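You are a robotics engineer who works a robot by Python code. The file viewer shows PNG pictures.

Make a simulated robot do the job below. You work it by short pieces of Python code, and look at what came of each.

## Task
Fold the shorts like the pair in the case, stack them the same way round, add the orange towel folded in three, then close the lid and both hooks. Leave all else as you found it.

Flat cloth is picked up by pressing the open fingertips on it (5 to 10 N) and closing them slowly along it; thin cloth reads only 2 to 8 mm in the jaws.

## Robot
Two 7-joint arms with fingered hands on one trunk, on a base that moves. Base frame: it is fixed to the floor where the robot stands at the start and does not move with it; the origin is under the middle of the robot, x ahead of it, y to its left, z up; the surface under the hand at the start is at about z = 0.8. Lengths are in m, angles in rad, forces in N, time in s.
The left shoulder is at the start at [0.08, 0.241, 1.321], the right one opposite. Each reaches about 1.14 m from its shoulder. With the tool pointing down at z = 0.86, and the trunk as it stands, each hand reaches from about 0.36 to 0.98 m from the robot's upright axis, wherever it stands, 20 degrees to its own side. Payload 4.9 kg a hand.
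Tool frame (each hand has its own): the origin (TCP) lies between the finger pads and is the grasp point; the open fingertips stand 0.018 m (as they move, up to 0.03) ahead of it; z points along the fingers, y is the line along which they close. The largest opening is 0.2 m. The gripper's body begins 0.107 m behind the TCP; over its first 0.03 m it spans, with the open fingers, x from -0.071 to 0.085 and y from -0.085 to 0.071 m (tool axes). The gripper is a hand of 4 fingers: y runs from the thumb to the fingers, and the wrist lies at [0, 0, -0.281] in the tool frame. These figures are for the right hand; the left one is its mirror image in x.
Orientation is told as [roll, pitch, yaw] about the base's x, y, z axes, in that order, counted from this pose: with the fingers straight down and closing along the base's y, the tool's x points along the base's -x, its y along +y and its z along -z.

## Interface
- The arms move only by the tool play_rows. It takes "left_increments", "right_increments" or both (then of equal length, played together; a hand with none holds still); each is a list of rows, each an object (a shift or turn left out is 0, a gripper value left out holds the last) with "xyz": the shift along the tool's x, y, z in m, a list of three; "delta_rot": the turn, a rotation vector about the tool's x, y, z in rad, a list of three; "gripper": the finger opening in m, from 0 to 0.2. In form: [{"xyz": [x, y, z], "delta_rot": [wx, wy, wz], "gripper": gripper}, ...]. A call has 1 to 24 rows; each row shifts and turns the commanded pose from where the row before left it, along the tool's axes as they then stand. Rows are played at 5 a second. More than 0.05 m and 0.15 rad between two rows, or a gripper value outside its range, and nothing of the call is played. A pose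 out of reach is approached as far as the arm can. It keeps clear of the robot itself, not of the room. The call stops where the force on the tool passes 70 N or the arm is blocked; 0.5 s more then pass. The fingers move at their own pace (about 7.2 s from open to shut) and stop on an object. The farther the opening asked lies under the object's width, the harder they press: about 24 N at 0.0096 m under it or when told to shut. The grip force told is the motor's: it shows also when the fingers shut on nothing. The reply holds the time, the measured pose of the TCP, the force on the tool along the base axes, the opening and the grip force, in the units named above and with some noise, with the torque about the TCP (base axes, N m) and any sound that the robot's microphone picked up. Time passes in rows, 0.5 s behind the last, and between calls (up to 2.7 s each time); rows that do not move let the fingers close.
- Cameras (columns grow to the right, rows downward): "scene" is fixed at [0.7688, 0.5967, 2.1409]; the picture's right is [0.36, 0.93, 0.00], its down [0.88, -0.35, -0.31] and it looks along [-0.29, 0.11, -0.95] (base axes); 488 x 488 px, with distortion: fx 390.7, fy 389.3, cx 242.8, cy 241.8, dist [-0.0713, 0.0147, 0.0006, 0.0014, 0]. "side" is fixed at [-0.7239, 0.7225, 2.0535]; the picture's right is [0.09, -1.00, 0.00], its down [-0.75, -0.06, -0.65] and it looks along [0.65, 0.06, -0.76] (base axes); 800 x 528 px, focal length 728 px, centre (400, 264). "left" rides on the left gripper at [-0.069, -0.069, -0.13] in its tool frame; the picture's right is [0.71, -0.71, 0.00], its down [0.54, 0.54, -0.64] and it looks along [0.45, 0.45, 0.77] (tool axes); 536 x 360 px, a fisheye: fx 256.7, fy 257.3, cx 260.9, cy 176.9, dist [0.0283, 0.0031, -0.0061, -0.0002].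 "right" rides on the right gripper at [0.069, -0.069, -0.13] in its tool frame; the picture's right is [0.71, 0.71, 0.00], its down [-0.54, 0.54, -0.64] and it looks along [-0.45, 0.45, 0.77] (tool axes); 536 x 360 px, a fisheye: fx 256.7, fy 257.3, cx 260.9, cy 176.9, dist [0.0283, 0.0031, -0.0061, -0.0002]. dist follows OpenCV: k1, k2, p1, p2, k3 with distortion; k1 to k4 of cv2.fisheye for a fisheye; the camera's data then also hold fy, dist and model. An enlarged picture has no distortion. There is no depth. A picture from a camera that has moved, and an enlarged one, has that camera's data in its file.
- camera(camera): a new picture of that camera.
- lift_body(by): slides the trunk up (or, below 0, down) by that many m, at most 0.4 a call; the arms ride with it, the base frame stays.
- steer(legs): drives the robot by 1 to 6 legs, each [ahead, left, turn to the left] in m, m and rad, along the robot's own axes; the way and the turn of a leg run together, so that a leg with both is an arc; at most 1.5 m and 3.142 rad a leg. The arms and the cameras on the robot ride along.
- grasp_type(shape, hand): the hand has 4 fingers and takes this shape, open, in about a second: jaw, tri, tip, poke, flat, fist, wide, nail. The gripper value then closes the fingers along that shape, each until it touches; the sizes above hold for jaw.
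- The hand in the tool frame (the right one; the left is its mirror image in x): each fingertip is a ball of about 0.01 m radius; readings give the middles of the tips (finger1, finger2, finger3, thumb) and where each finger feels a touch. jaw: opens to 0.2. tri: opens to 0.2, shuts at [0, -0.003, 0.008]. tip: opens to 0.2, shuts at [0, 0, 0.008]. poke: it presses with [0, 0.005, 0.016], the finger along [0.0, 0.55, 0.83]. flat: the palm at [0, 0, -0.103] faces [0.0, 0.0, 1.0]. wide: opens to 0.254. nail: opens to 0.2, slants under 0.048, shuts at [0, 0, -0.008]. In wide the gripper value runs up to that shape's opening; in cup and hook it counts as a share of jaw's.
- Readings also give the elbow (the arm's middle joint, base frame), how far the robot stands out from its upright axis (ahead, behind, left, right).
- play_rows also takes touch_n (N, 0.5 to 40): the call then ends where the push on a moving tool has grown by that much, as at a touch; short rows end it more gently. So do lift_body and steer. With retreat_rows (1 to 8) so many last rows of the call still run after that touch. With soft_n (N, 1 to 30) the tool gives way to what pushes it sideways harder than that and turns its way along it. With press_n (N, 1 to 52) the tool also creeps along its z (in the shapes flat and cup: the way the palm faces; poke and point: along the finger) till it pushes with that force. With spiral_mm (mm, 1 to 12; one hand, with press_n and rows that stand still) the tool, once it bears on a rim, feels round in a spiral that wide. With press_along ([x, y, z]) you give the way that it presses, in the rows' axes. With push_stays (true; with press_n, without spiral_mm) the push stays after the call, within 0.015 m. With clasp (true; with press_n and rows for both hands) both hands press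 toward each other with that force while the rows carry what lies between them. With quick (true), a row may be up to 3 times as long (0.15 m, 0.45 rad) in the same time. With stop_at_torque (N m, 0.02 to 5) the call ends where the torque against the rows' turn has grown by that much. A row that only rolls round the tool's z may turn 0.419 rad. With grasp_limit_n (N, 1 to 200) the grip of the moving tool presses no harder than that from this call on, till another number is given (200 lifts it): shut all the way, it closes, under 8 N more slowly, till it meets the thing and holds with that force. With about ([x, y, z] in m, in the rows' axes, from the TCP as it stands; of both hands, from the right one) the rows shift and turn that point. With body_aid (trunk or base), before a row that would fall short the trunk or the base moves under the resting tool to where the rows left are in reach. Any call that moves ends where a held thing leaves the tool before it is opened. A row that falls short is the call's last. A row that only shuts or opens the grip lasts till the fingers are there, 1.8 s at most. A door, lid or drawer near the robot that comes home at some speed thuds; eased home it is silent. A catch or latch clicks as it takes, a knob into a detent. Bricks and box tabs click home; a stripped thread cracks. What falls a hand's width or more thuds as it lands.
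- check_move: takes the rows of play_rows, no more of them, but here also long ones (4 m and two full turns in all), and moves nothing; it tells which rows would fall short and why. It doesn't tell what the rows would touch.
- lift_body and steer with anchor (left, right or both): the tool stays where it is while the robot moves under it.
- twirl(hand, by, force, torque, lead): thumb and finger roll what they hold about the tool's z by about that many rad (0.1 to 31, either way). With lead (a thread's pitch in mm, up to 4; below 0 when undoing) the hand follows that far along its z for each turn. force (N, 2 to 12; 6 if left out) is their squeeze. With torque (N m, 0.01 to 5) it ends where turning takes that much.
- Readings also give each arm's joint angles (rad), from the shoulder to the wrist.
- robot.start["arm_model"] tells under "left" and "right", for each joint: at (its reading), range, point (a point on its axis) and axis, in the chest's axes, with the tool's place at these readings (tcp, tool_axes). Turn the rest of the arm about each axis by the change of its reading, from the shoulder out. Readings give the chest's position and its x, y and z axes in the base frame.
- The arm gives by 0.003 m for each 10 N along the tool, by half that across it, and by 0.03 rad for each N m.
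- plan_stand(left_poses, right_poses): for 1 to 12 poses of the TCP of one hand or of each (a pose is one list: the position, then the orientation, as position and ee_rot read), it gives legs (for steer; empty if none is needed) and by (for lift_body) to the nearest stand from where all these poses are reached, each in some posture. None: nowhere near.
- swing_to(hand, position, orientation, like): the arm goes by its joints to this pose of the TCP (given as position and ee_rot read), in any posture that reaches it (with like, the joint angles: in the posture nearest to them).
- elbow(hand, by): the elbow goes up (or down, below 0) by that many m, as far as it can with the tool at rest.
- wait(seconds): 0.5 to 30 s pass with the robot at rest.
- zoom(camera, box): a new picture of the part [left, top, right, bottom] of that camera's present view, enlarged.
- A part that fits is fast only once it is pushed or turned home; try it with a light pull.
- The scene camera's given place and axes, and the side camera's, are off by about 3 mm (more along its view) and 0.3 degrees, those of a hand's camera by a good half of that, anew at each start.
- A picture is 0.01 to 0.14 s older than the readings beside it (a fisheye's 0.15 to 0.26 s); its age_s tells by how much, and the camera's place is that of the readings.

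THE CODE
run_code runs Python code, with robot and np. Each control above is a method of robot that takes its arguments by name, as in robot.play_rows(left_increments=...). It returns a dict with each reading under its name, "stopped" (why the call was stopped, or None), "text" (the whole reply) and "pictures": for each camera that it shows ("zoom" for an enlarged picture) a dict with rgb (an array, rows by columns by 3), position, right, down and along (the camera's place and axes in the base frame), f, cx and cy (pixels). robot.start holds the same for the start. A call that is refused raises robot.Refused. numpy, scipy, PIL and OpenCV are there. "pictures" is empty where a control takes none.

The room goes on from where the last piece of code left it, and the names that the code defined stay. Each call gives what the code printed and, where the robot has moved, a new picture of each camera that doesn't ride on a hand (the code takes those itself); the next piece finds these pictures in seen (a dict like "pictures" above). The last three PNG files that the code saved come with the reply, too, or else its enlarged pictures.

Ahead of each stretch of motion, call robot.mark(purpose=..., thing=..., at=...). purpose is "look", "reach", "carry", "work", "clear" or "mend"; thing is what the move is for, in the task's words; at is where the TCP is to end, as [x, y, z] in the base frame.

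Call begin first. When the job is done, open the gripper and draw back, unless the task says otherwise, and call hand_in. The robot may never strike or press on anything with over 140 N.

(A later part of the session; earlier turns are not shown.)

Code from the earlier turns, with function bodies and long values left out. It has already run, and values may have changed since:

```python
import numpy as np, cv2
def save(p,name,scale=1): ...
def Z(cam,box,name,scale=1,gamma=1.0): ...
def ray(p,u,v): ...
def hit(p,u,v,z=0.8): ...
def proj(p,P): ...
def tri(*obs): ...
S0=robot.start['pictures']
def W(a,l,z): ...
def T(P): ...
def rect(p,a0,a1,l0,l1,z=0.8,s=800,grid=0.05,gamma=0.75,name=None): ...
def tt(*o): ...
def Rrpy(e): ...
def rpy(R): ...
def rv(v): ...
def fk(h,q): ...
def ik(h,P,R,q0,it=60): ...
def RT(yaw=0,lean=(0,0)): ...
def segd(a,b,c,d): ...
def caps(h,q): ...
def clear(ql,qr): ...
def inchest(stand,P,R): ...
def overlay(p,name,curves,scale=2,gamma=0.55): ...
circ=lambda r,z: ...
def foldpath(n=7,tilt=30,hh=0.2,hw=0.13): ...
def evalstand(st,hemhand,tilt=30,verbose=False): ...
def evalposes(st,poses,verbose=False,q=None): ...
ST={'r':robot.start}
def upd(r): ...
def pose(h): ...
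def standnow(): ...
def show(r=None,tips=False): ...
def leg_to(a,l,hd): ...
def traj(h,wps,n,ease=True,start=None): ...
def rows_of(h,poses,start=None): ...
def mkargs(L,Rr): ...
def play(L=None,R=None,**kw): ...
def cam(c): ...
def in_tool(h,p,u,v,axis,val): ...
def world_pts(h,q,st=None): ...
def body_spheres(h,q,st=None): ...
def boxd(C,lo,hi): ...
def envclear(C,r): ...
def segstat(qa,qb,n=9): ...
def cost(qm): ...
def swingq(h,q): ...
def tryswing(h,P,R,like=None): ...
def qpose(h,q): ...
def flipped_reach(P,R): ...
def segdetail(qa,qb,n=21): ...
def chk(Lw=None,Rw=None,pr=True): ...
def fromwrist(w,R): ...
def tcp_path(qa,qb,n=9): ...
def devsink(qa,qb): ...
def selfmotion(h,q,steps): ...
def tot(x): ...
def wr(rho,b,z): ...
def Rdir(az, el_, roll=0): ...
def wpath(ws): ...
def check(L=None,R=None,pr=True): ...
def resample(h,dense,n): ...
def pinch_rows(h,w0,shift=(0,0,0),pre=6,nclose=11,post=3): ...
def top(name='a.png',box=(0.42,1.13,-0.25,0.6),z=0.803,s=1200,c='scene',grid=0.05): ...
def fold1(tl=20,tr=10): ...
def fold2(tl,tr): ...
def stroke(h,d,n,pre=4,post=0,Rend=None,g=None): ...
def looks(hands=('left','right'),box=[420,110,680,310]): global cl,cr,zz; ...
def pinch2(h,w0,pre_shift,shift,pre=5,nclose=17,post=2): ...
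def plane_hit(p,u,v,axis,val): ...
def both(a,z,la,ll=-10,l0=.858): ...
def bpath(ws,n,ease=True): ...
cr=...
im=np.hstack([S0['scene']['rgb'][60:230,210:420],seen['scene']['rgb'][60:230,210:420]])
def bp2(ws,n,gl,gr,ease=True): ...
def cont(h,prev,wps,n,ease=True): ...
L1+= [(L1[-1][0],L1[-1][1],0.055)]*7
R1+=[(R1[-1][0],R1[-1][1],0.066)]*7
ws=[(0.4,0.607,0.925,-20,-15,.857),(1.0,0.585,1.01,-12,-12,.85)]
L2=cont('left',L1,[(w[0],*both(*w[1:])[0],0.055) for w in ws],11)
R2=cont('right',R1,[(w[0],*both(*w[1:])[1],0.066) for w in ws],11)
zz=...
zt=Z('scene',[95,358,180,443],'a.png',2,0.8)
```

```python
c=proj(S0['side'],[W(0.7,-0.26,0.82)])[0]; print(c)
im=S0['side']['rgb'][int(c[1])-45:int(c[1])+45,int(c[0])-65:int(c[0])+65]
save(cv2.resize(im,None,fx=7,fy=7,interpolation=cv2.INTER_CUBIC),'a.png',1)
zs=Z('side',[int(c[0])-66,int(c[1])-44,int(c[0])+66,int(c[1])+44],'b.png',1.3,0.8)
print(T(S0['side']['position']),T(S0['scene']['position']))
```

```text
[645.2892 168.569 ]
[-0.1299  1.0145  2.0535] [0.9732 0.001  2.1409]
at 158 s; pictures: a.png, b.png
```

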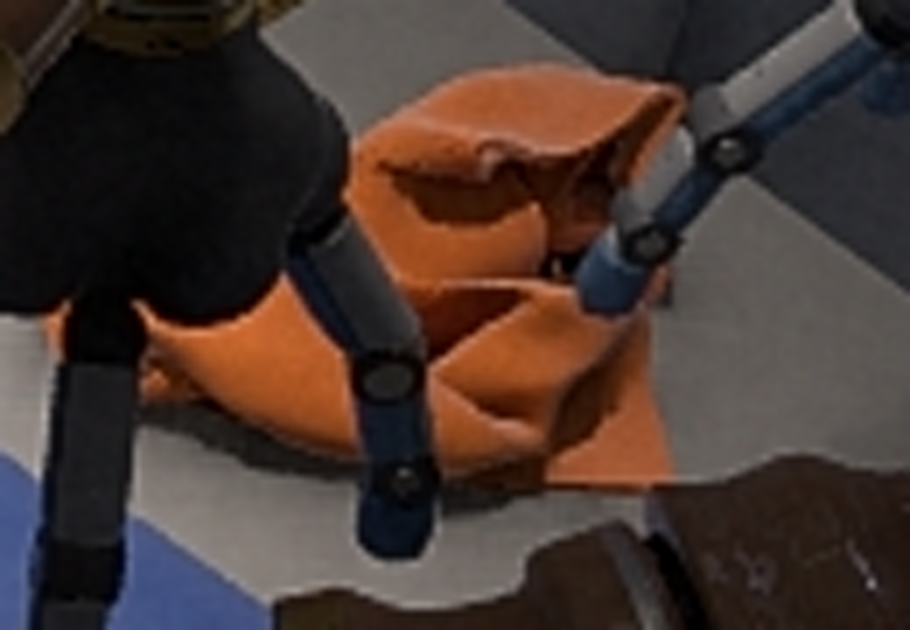

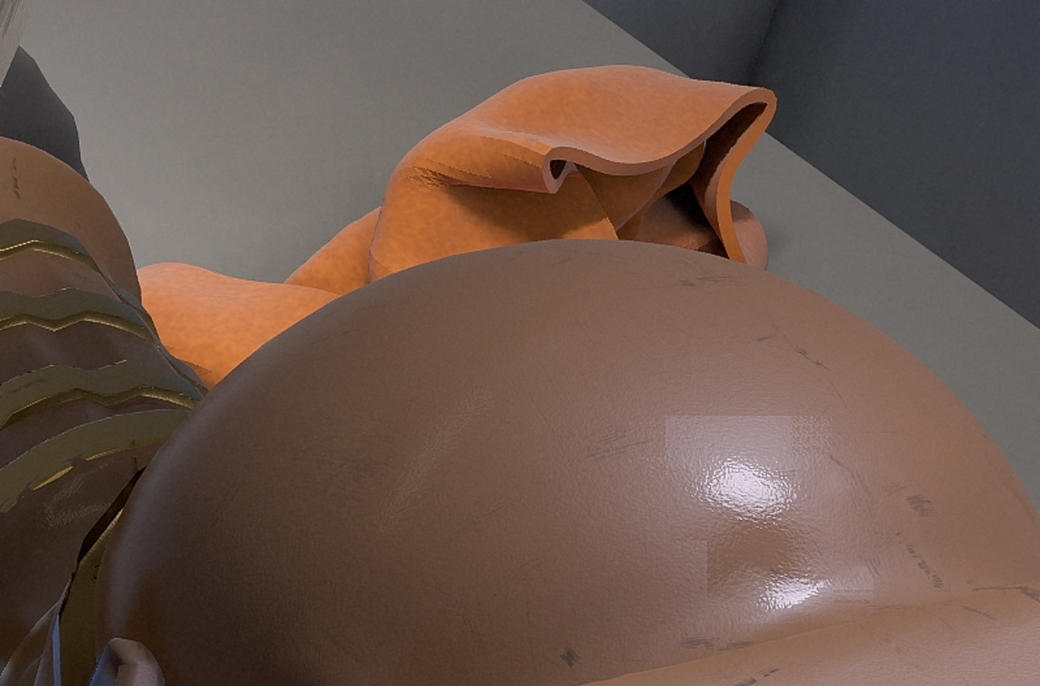

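```python
robot.mark(purpose='reach',thing='orange towel',at=list(map(float,W(0.62,-0.27,0.83))))
r=upd(robot.steer(legs=[leg_to(0.14,-0.03,0)])); show()
looks(box=[500,80,760,260])
```

```text
t 162.4 stopped None stand [ 0.129 -0.041 -0.973  1.322]
  left T [0.5816 0.1347 1.0095] zT [ 0.21  0.15 -0.97] yT [ 0.69 -0.73  0.03] F [-3.3 -0.2  0.3] w 0.0554 gf 0.1 q [ 0.85  1.61 -1.72  2.57  1.29 -1.65  0.93] elb [0.55 0.5  1.33]
  right T [ 0.5751 -0.048   0.9882] zT [ 0.21  0.23 -0.95] yT [0.7  0.65 0.31] F [-1.6  1.1 -2.7] w 0.0657 gf 0.1 q [ 0.67  1.23 -1.63  2.49  1.06 -1.61  0.99] elb [ 0.56 -0.52  1.17]
at 162 s; pictures: scene, side, l.png, r.png, z.png
```

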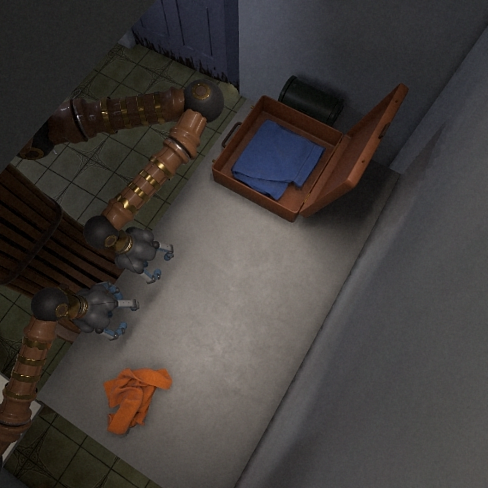

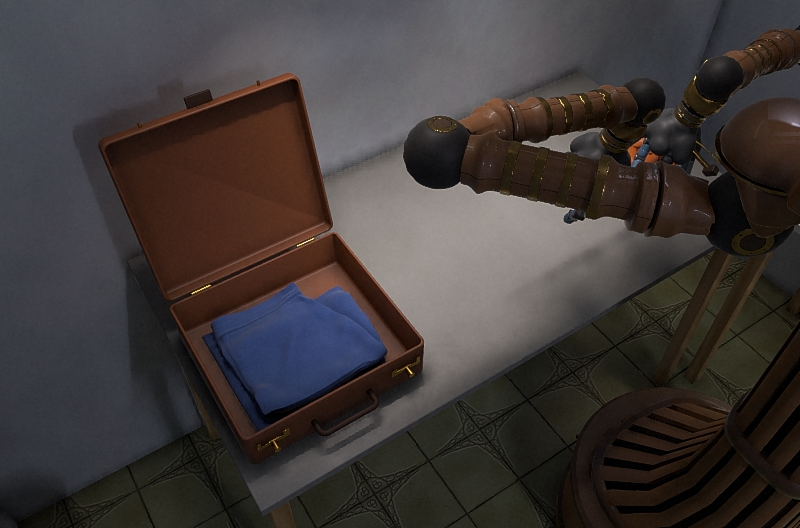

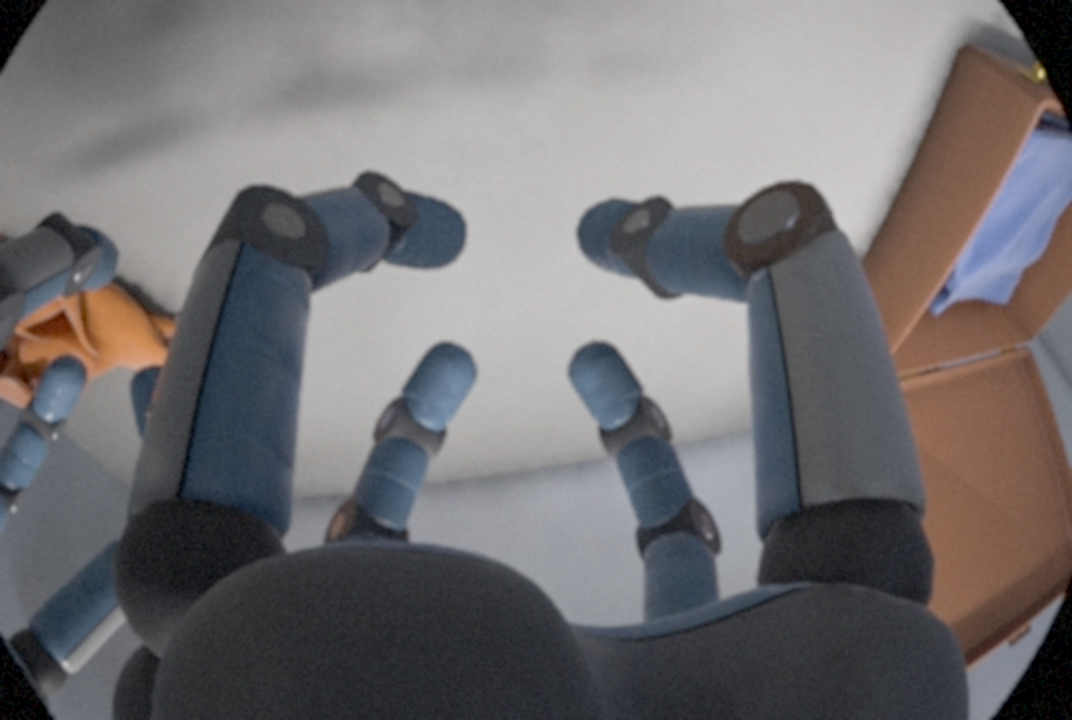

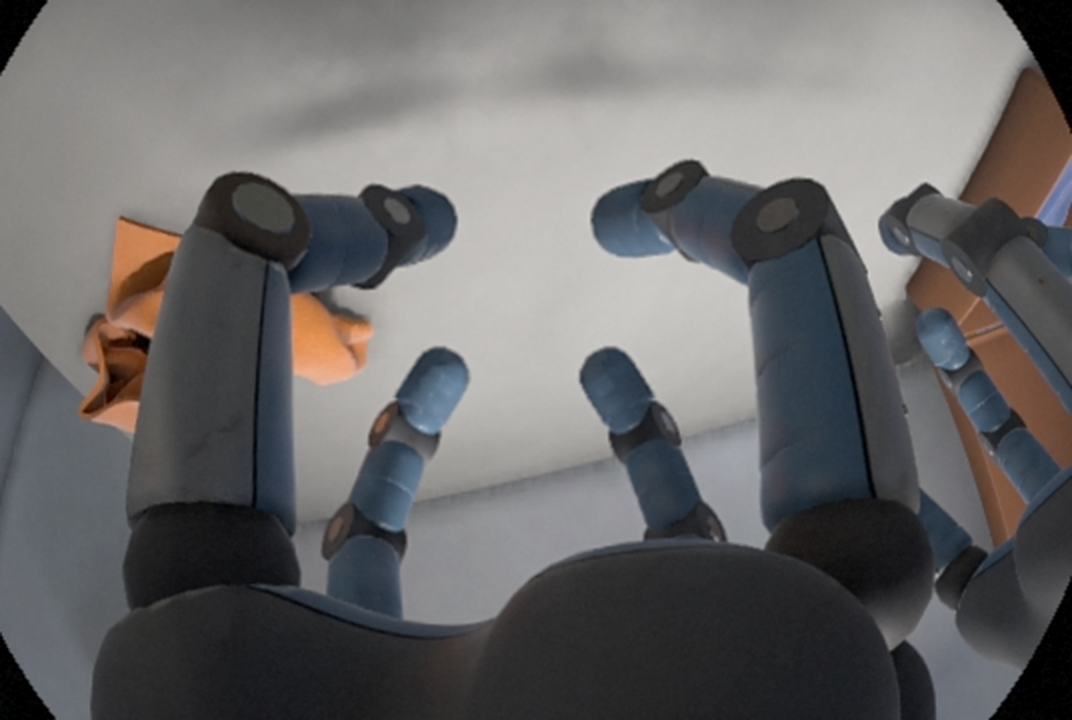

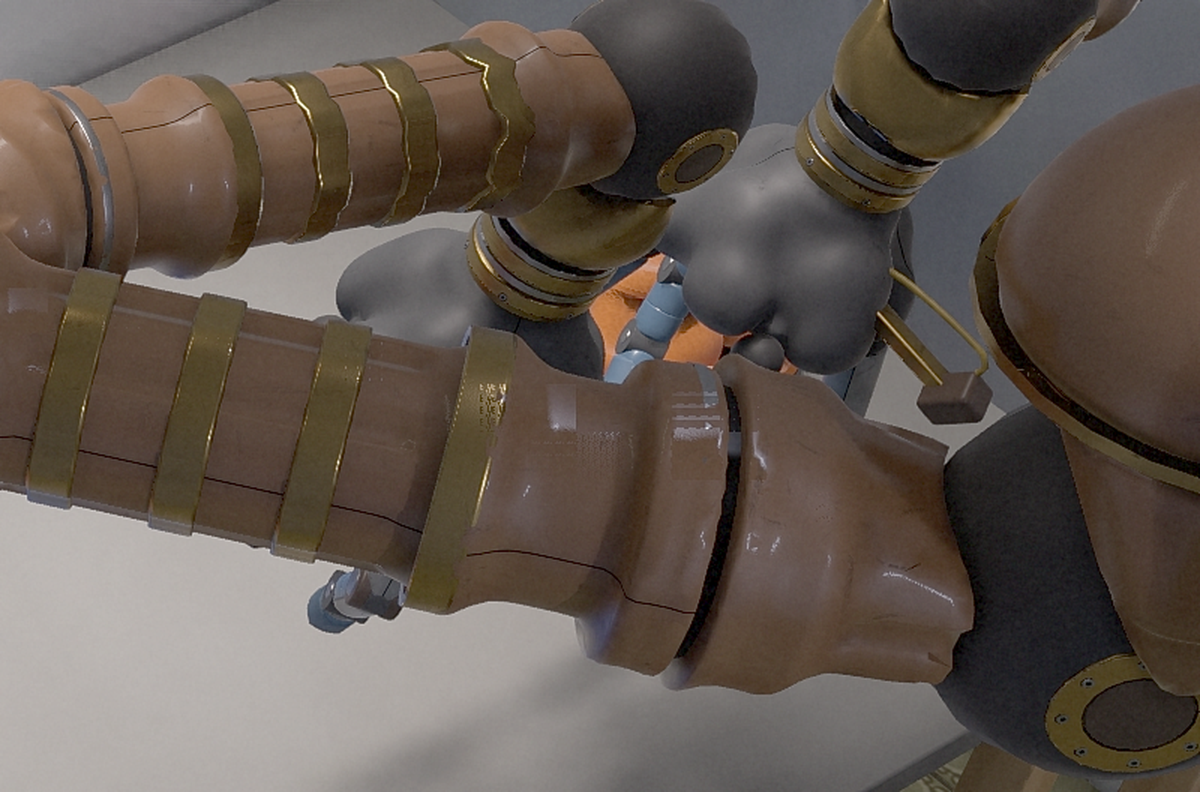

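```python
case_side=Z('side',[230,340,450,486],'c.png',1.3,0.6)
case_scene=robot.zoom(camera='scene',box=[200,90,300,190])['pictures']['zoom']
Rp=traj('right',[(1.0,W(0.60,-0.275,0.925),RT(-90,(0,0)),0.066)],9)
if check(None,Rp):
    robot.mark(purpose='reach',thing='orange towel',at=list(map(float,W(0.61,-0.275,0.822))))
    play(None,Rp); 
    upd(robot.grasp_type(shape='tip',hand='right')); show(tips=True)
    looks(('right',),box=None)
    zt=Z('scene',[70,330,190,450],'a.png',2,0.8)
```

```text
check: every row is in reach
t 166.1 stopped None stand [ 0.128 -0.041 -0.973  1.321]
  left T [0.5816 0.1325 1.0098] zT [ 0.2   0.15 -0.97] yT [ 0.69 -0.73  0.03] F [-3.2  0.1  0.5] w 0.0554 gf 0.1 q [ 0.85  1.61 -1.72  2.57  1.29 -1.65  0.93] elb [0.55 0.5  1.33]
    tips [[-0.0372, 0.0, 0.0077], [0.0012, 0.0365, 0.0083], [0.0373, -0.0003, 0.0086], [-0.0002, -0.037, 0.0083]]
  right T [ 0.5998 -0.2756  0.9246] zT [ 0.  0. -1.] yT [1. 0. 0.] F [-1.7 -0.2 -0.2] w 0.1945 gf 0.0 q [ 1.13  1.2  -1.71  2.36  1.21 -1.73  1.2 ] elb [ 0.41 -0.64  1.15]
    tips [[0.1421, 0.0002, -0.0091], [-0.0006, 0.1096, 0.0093], [-0.1362, 0.0, -0.0044], [0.0003, -0.1096, 0.0089]]
at 166 s; pictures: scene, side, c.png, r.png, a.png
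```

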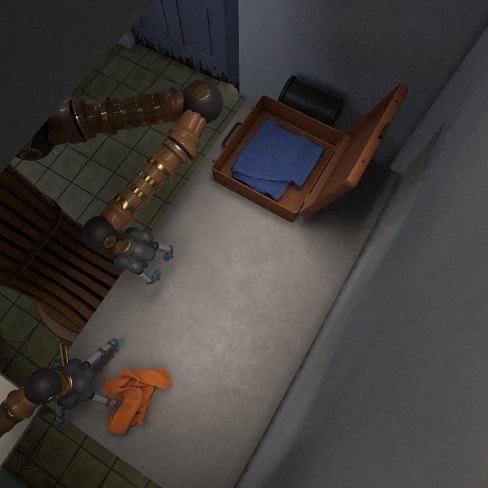

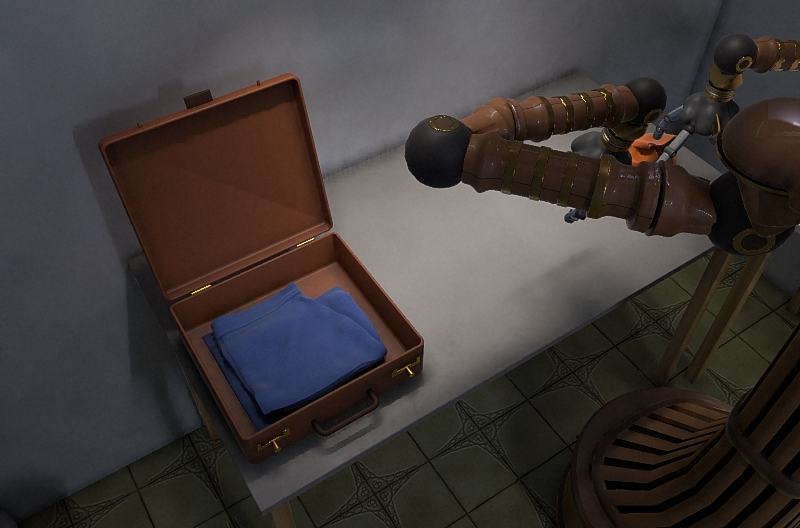

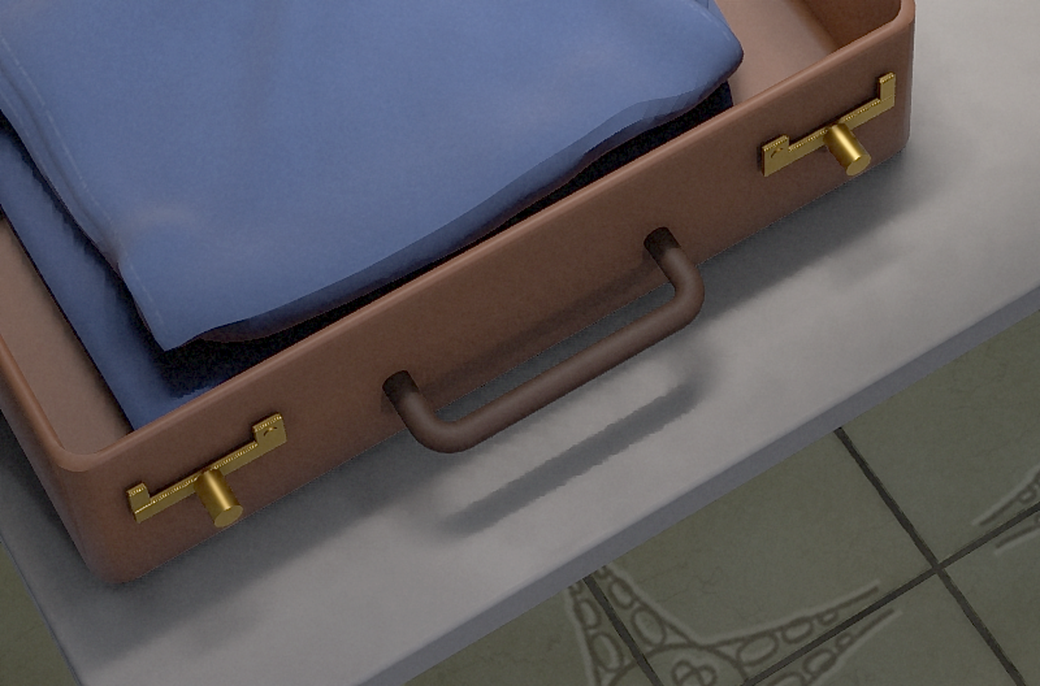

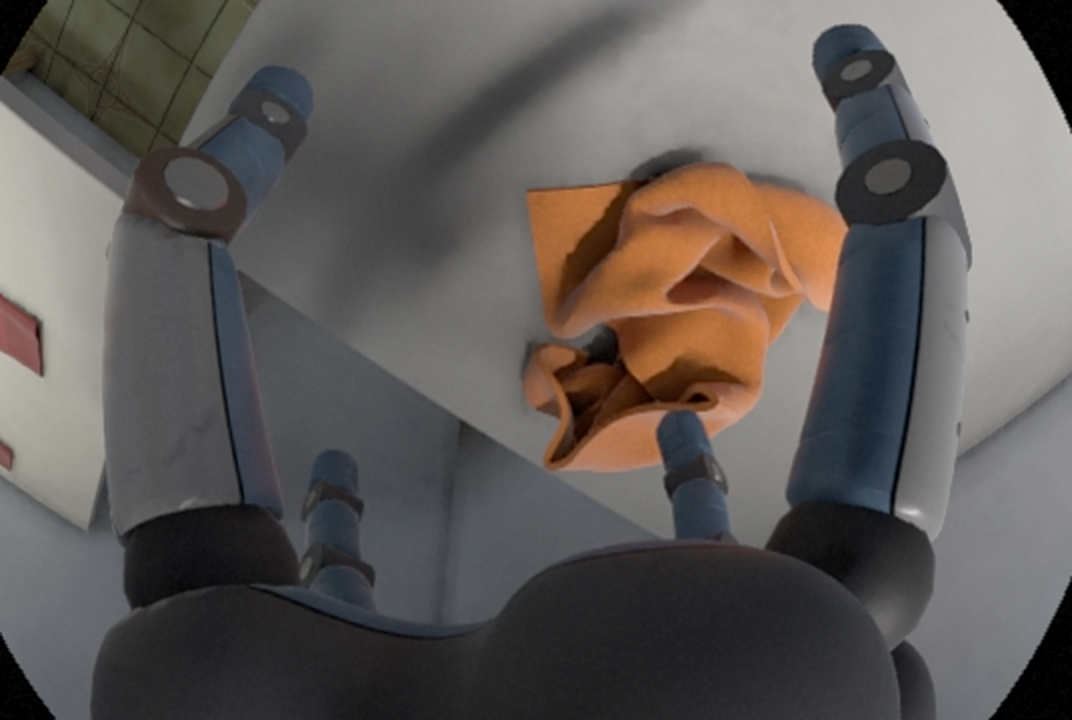

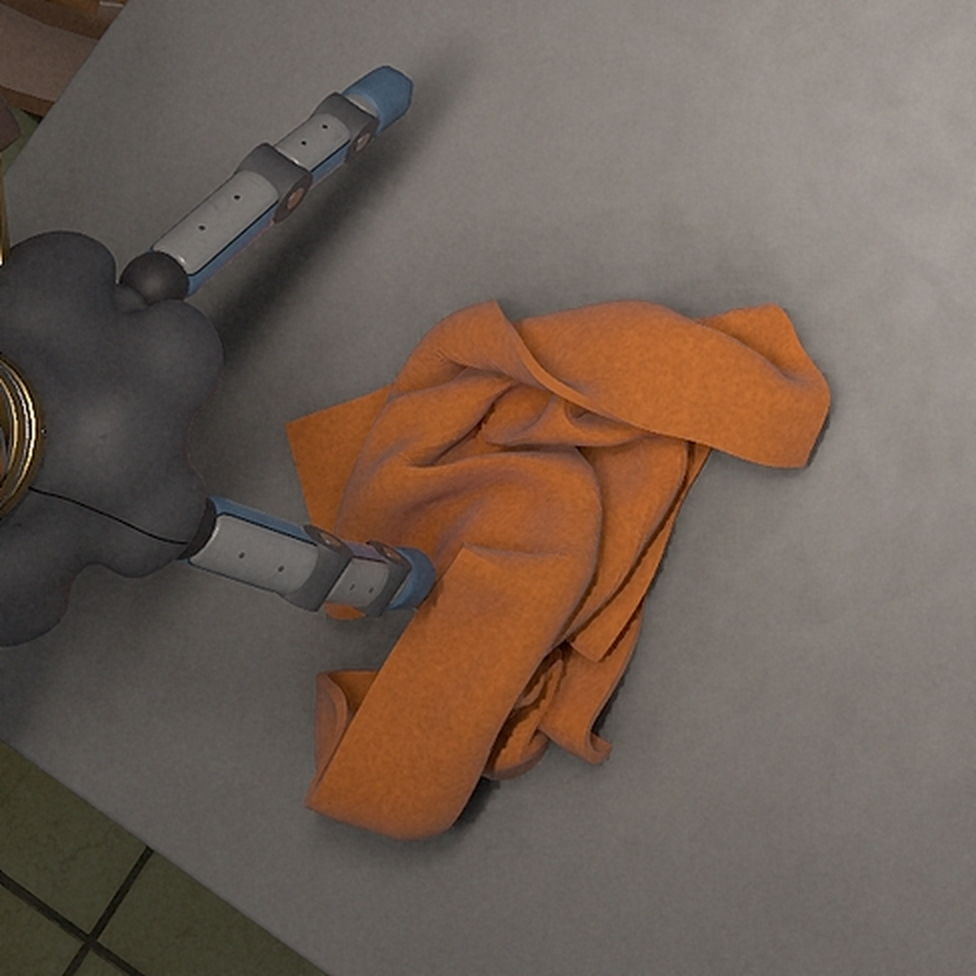

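```python
print(tt((cr,527/2,190/2),(zt,288/2,425/2)))
print([T(hit(cr,527/2,190/2,0.805)).round(4),T(hit(zt,144,212.5,0.805)).round(4)])
zr=robot.zoom(camera='right',box=[240,60,430,250])['pictures']['zoom']
save(zr['rgb'],'a.png',2)
rect(zr,0.57,0.75,-0.36,-0.18,0.805,4000,0.02,0.9,'b.png')
print(T(cr['position']))
```

```text
(array([ 0.6049, -0.2768,  0.7976]), array([0., 0.]))
[array([ 0.6027, -0.2748,  0.805 ]), array([ 0.6069, -0.2752,  0.805 ])]
[ 0.5298 -0.2071  1.0538]
at 166 s; pictures: a.png, b.png
```

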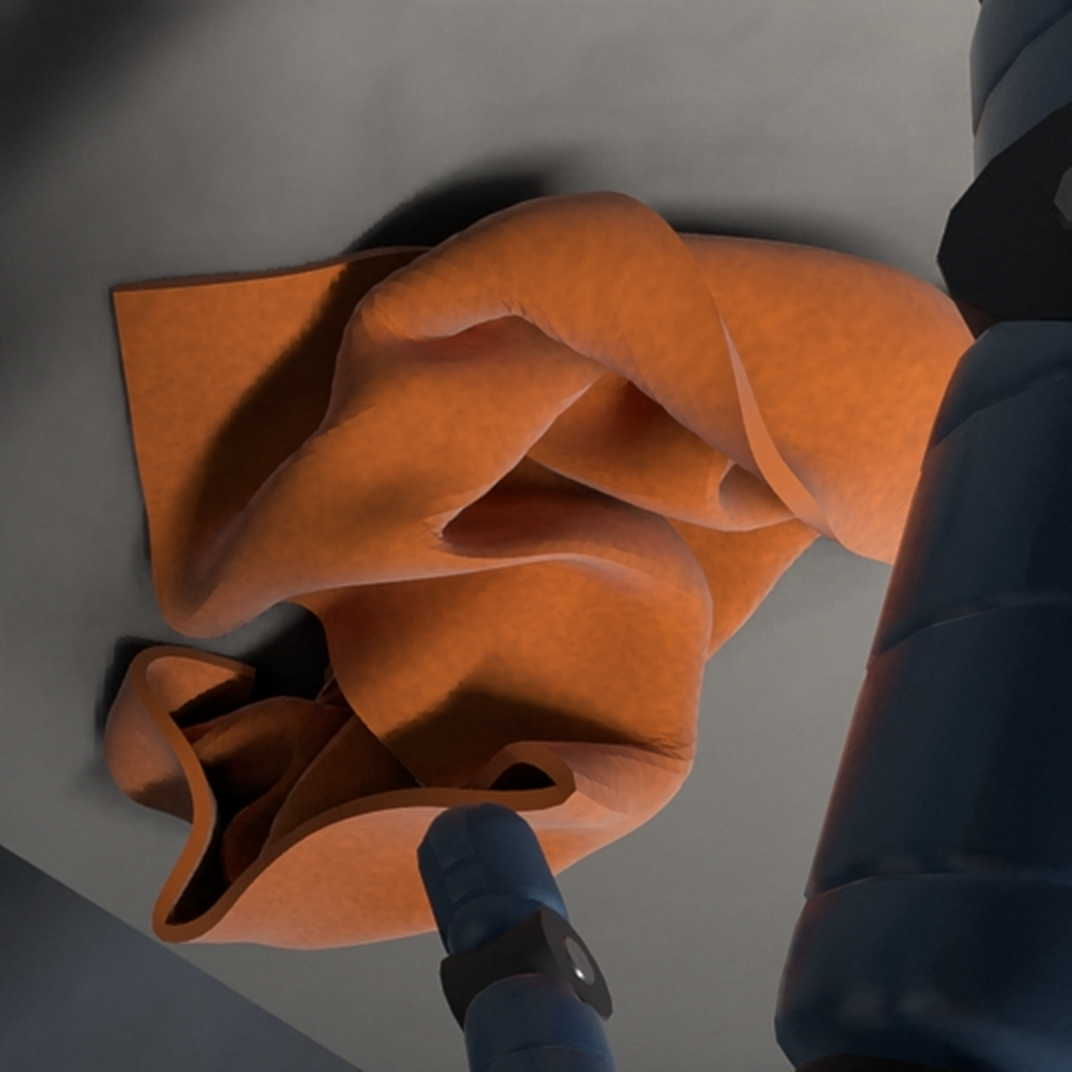

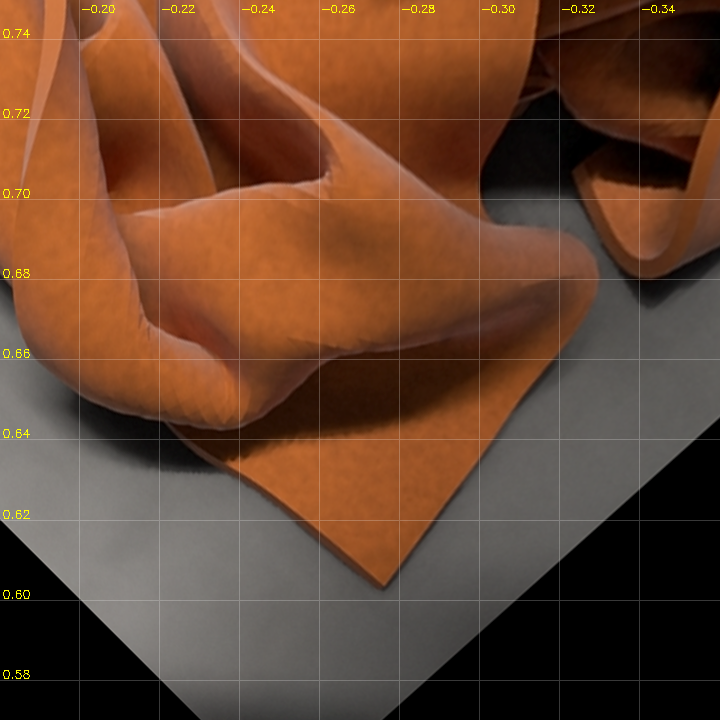

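```python
Rq=RT(-90,(-4,0))
Rp=traj('right',[(0.62,W(0.598,-0.278,0.885),Rq,0.05),(0.88,W(0.603,-0.279,0.836),Rq,0.05),(1.0,W(0.621,-0.279,0.826),Rq,0.05)],27,ease=False)
if check(None,Rp):
    play(None,Rp); show(tips=True)
    zr=robot.zoom(camera='right',box=[170,40,400,270])['pictures']['zoom']; save(zr['rgb'],'a.png',1.6)
    zt=Z('scene',[70,330,190,450],'b.png',2,0.8)
```

```text
check: every row is in reach
t 172.4 stopped None stand [ 0.128 -0.041 -0.973  1.321]
  left T [0.5818 0.1325 1.0098] zT [ 0.2   0.15 -0.97] yT [ 0.69 -0.73  0.03] F [-3.5  0.3  0.3] w 0.0554 gf 0.1 q [ 0.85  1.61 -1.72  2.57  1.29 -1.65  0.93] elb [0.55 0.5  1.33]
    tips [[-0.0372, 0.0, 0.0077], [0.0012, 0.0365, 0.0083], [0.0373, -0.0003, 0.0086], [-0.0002, -0.037, 0.0083]]
  right T [ 0.621  -0.2777  0.8251] zT [ 0.06 -0.   -1.  ] yT [1.   0.   0.06] F [ 1. -0.  0.] w 0.0488 gf 0.0 q [ 1.17  1.12 -1.91  2.25  0.95 -1.58  1.12] elb [ 0.39 -0.64  1.11]
    tips [[0.1453, -0.0003, -0.0135], [-0.0001, 0.034, 0.0081], [-0.1445, 0.0004, -0.0125], [0.0004, -0.035, 0.0087]]
  | right joints allow a turn about the tool's z of: [2.269, -4.712]
at 172 s; pictures: scene, side, a.png, b.png
```

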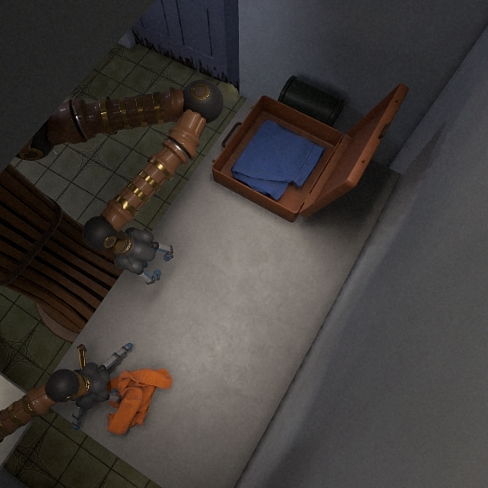

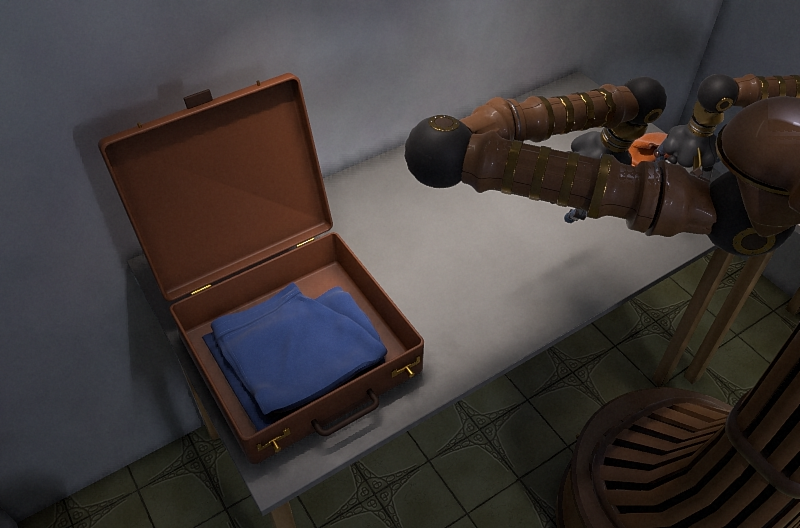

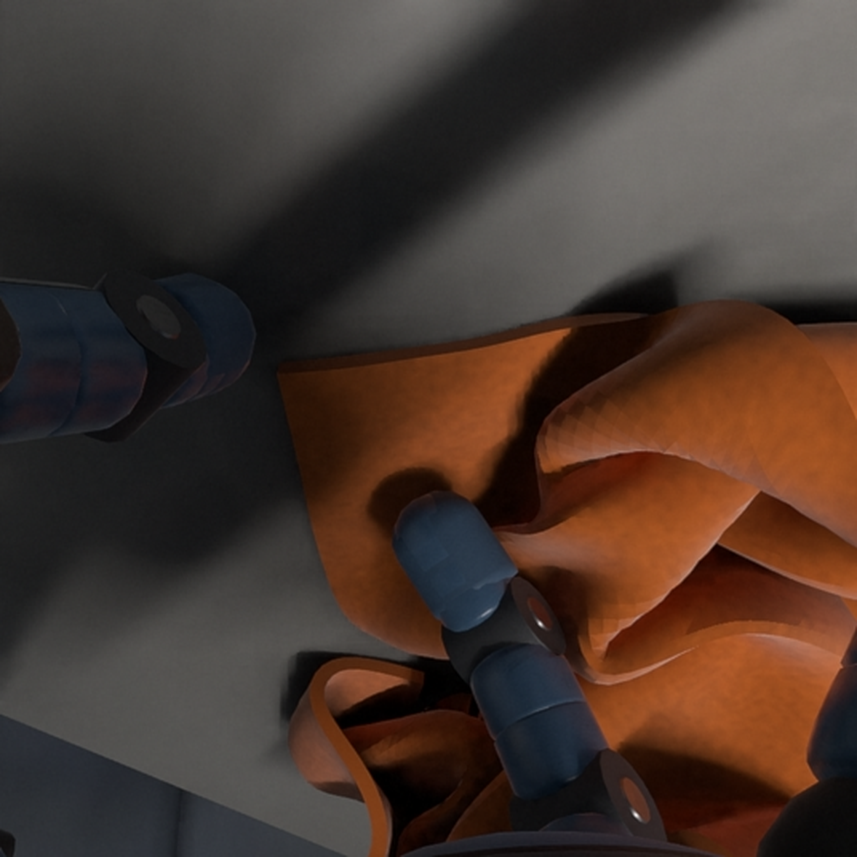

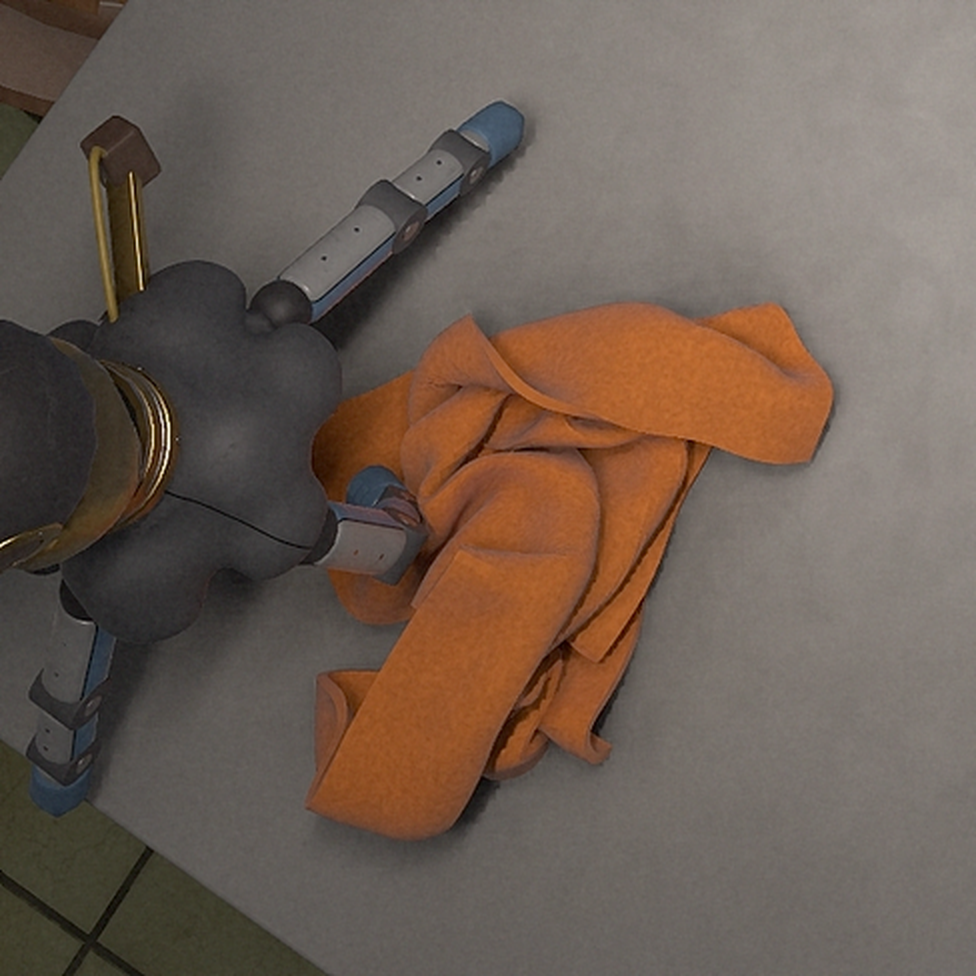

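```python
Rp=pinch2('right',0.05,(0.003,0.001,-0.002),(-0.012,0.001,0),pre=5,nclose=12,post=3)
play(None,Rp,press_n=7); show(tips=True)
zr=robot.zoom(camera='right',box=[170,40,400,270])['pictures']['zoom']; save(zr['rgb'],'a.png',1.6)
```

```text
t 176.9 stopped None stand [ 0.128 -0.041 -0.973  1.322]
  left T [0.581  0.1331 1.0099] zT [ 0.21  0.15 -0.97] yT [ 0.69 -0.73  0.03] F [-3.6  0.1  1. ] w 0.0554 gf 0.1 q [ 0.85  1.61 -1.72  2.57  1.29 -1.65  0.93] elb [0.55 0.5  1.33]
    tips [[-0.0372, 0.0, 0.0077], [0.0012, 0.0365, 0.0083], [0.0373, -0.0003, 0.0086], [-0.0002, -0.037, 0.0083]]
  right T [ 0.613  -0.2754  0.8231] zT [ 0.07  0.   -1.  ] yT [1.   0.   0.07] F [ 0.8  0.5 21.1] w 0.0 gf 14.7 q [ 1.18  1.11 -1.93  2.26  0.93 -1.58  1.13] elb [ 0.38 -0.64  1.11]
    tips [[0.145, 0.0006, -0.013], [0.0002, 0.006, 0.0113], [-0.1438, -0.0001, -0.0106], [0.0, -0.0086, 0.012]]
  | left_mean force: [-2.87, -2.11, 0.93]
  | right_mean force: [0.16, 0.09, 13.5]
  | right joints allow a turn about the tool's z of: [2.269, -4.712]
at 177 s; pictures: scene, side, a.png
```

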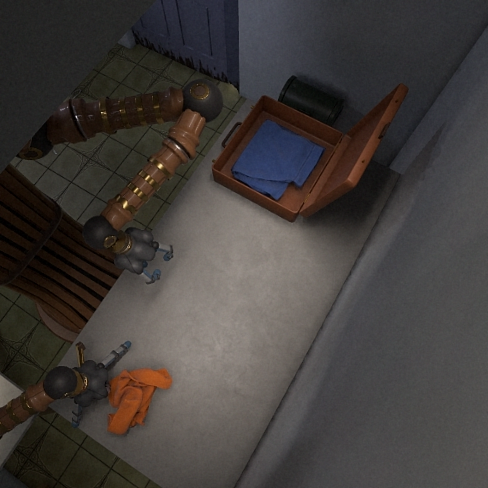

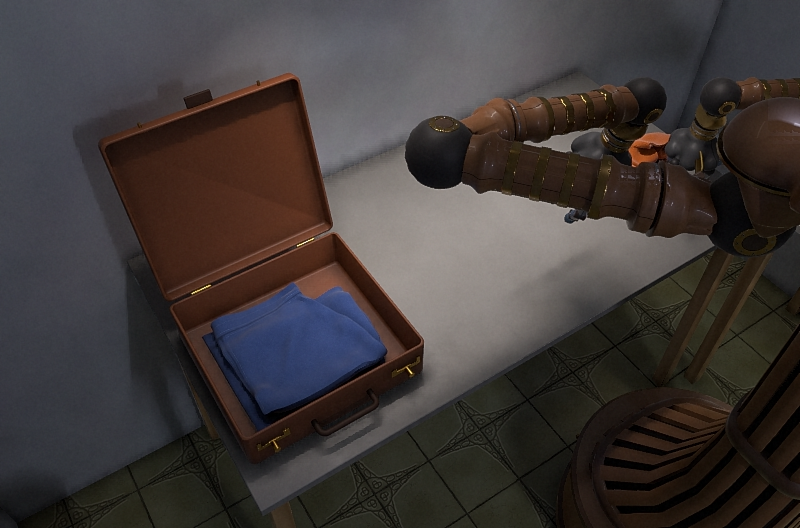

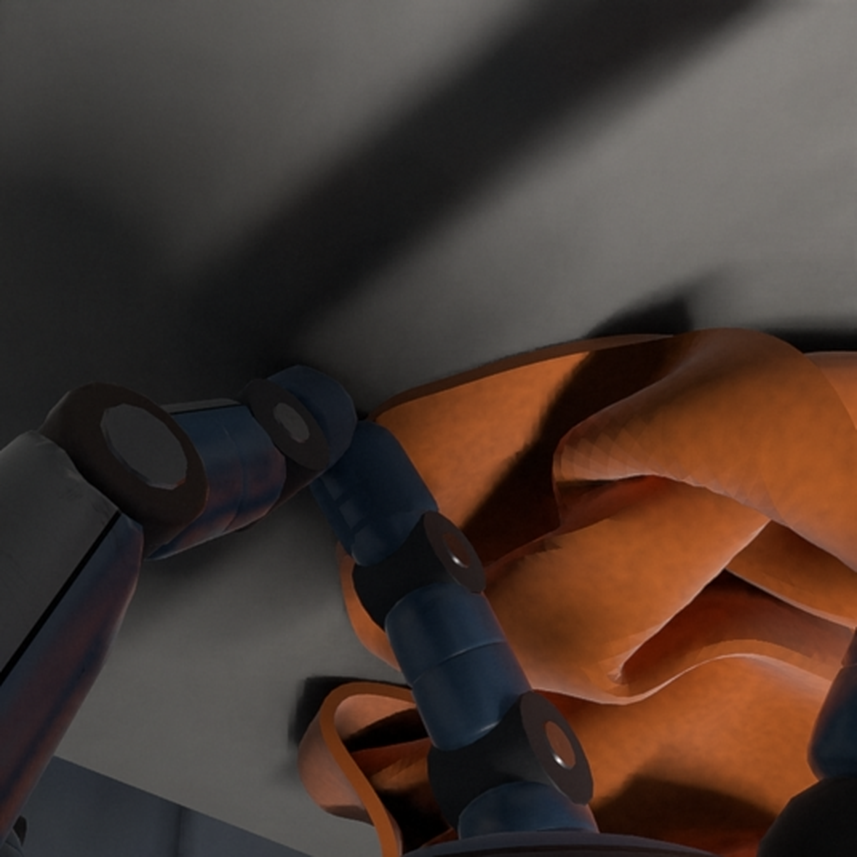

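```python
zr=robot.zoom(camera='right',box=[225,115,315,205])['pictures']['zoom']; save((255*(zr['rgb']/255.)**0.6).astype(np.uint8),'a.png',1.6)
zt=Z('scene',[70,350,150,430],'b.png',2,0.6)
print(ST['r']['text'])
```

```text
clock: 176.9
left_position: [0.3779, 0.461, 1.0099]
left_ee_rot: [0.033, 0.257, -1.719]
left_force: [-2.9, -2.1, 1.0]
left_mean force: [-2.87, -2.11, 0.93]
left_ft_torque: [0.47, -0.62, -0.14]
left_grip_width: 0.0554
left_gripper_force: 0.1
left_shape: jaw
left_fingertips: [[-0.0372, 0.0, 0.0077], [0.0012, 0.0365, 0.0083], [0.0373, -0.0003, 0.0086], [-0.0002, -0.037, 0.0083]]
left_joint angles: [0.848, 1.609, -1.717, 2.566, 1.286, -1.646, 0.932]
left_elbow: [0.127, 0.732, 1.333]
right_position: [0.6533, 0.1576, 0.8231]
right_ee_rot: [0.072, 0.0, -0.909]
right_force: [0.3, 0.9, 21.1]
right_mean force: [0.16, 0.09, 13.5]
right_ft_torque: [-0.26, -0.19, 0.03]
right_grip_width: 0.0
right_gripper_force: 14.7
right_shape: tip
right_fingertips: [[0.145, 0.0006, -0.013], [0.0002, 0.006, 0.0113], [-0.1438, -0.0001, -0.0106], [0.0, -0.0086, 0.012]]
right_joint angles: [1.182, 1.108, -1.93, 2.264, 0.927, -1.583, 1.131]
right_elbow: [0.693, -0.267, 1.109]
right joints allow a turn about the tool's z of: [2.269, -4.712]
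trunk travel left (down, up): [-0.339, 0.501]
robot x, y, heading: [0.1267, 0.0462, 0.642]
stands out: [0.55, 0.3, 0.63, 0.67]
chest position: [0.1305, 0.0506, 1.3217]
chest axes: [[0.8028, 0.5962, -0.0024], [-0.5962, 0.8028, -0.0003], [0.0018, 0.0016, 1.0]]
at 180 s; pictures: a.png, b.png
```

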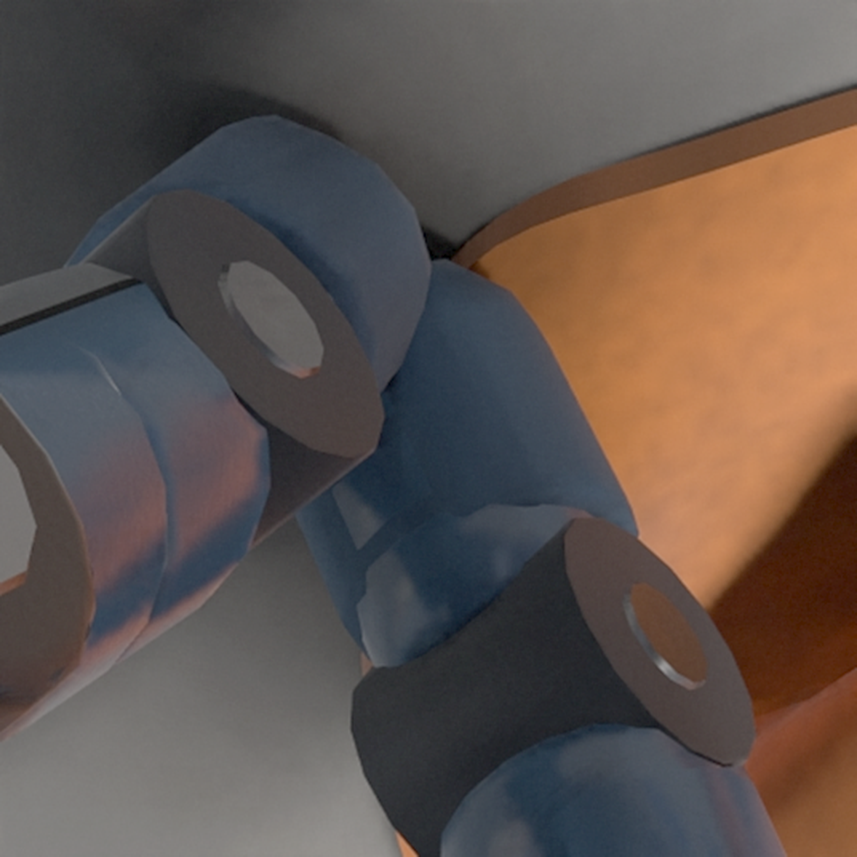

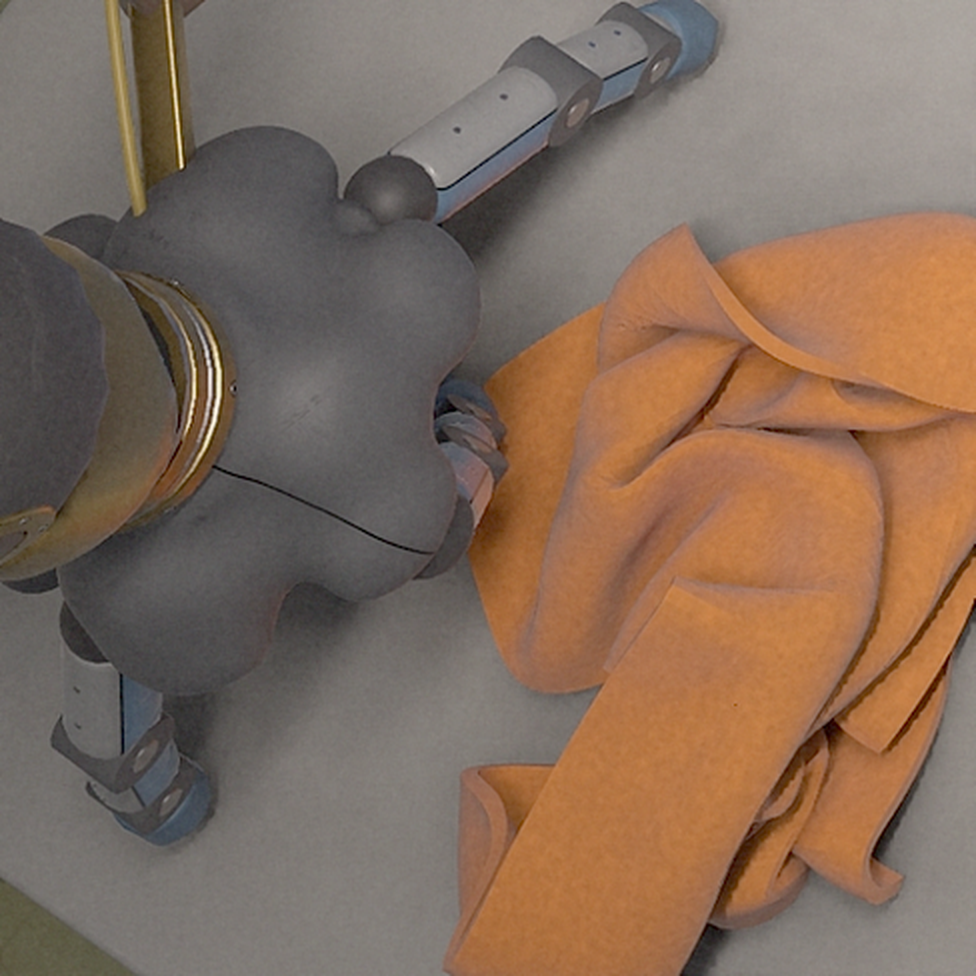

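```python
Rq=RT(-90,(0,0))
Rp=traj('right',[(0.25,W(0.614,-0.2755,0.832),RT(-90,(-2,0)),0.056),(1.0,W(0.654,-0.275,0.828),Rq,0.056)],12,ease=False)
if check(None,Rp):
    robot.mark(purpose='mend',thing='orange towel',at=list(map(float,W(0.654,-0.275,0.823))))
    play(None,Rp); show(tips=True)
    zr=robot.zoom(camera='right',box=[170,40,400,270])['pictures']['zoom']; save((255*(zr['rgb']/255.)**0.7).astype(np.uint8),'a.png',1.6)
    zt=Z('scene',[70,350,170,450],'b.png',2,0.6)
```

```text
check: every row is in reach
t 184.4 stopped None stand [ 0.128 -0.041 -0.973  1.321]
  left T [0.5817 0.1327 1.0099] zT [ 0.2   0.15 -0.97] yT [ 0.69 -0.73  0.03] F [-3.7  1.   1. ] w 0.0554 gf 0.1 q [ 0.85  1.61 -1.72  2.57  1.29 -1.65  0.93] elb [0.55 0.5  1.33]
    tips [[-0.0372, 0.0, 0.0077], [0.0012, 0.0365, 0.0083], [0.0373, -0.0003, 0.0086], [-0.0002, -0.037, 0.0083]]
  right T [ 0.6535 -0.2747  0.8213] zT [ 0.  0. -1.] yT [ 1. -0.  0.] F [-0.4  1.1  0.6] w 0.0569 gf 0.1 q [ 1.09  1.1  -1.84  2.12  1.04 -1.6   1.07] elb [ 0.42 -0.62  1.11]
    tips [[0.1456, 0.0, -0.013], [0.0001, 0.0361, 0.007], [-0.1463, 0.0005, -0.0136], [0.0006, -0.0382, 0.0073]]
  | right joints allow a turn about the tool's z of: [2.269, -4.363]
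at 185 s; pictures: scene, side, a.png, b.png
```

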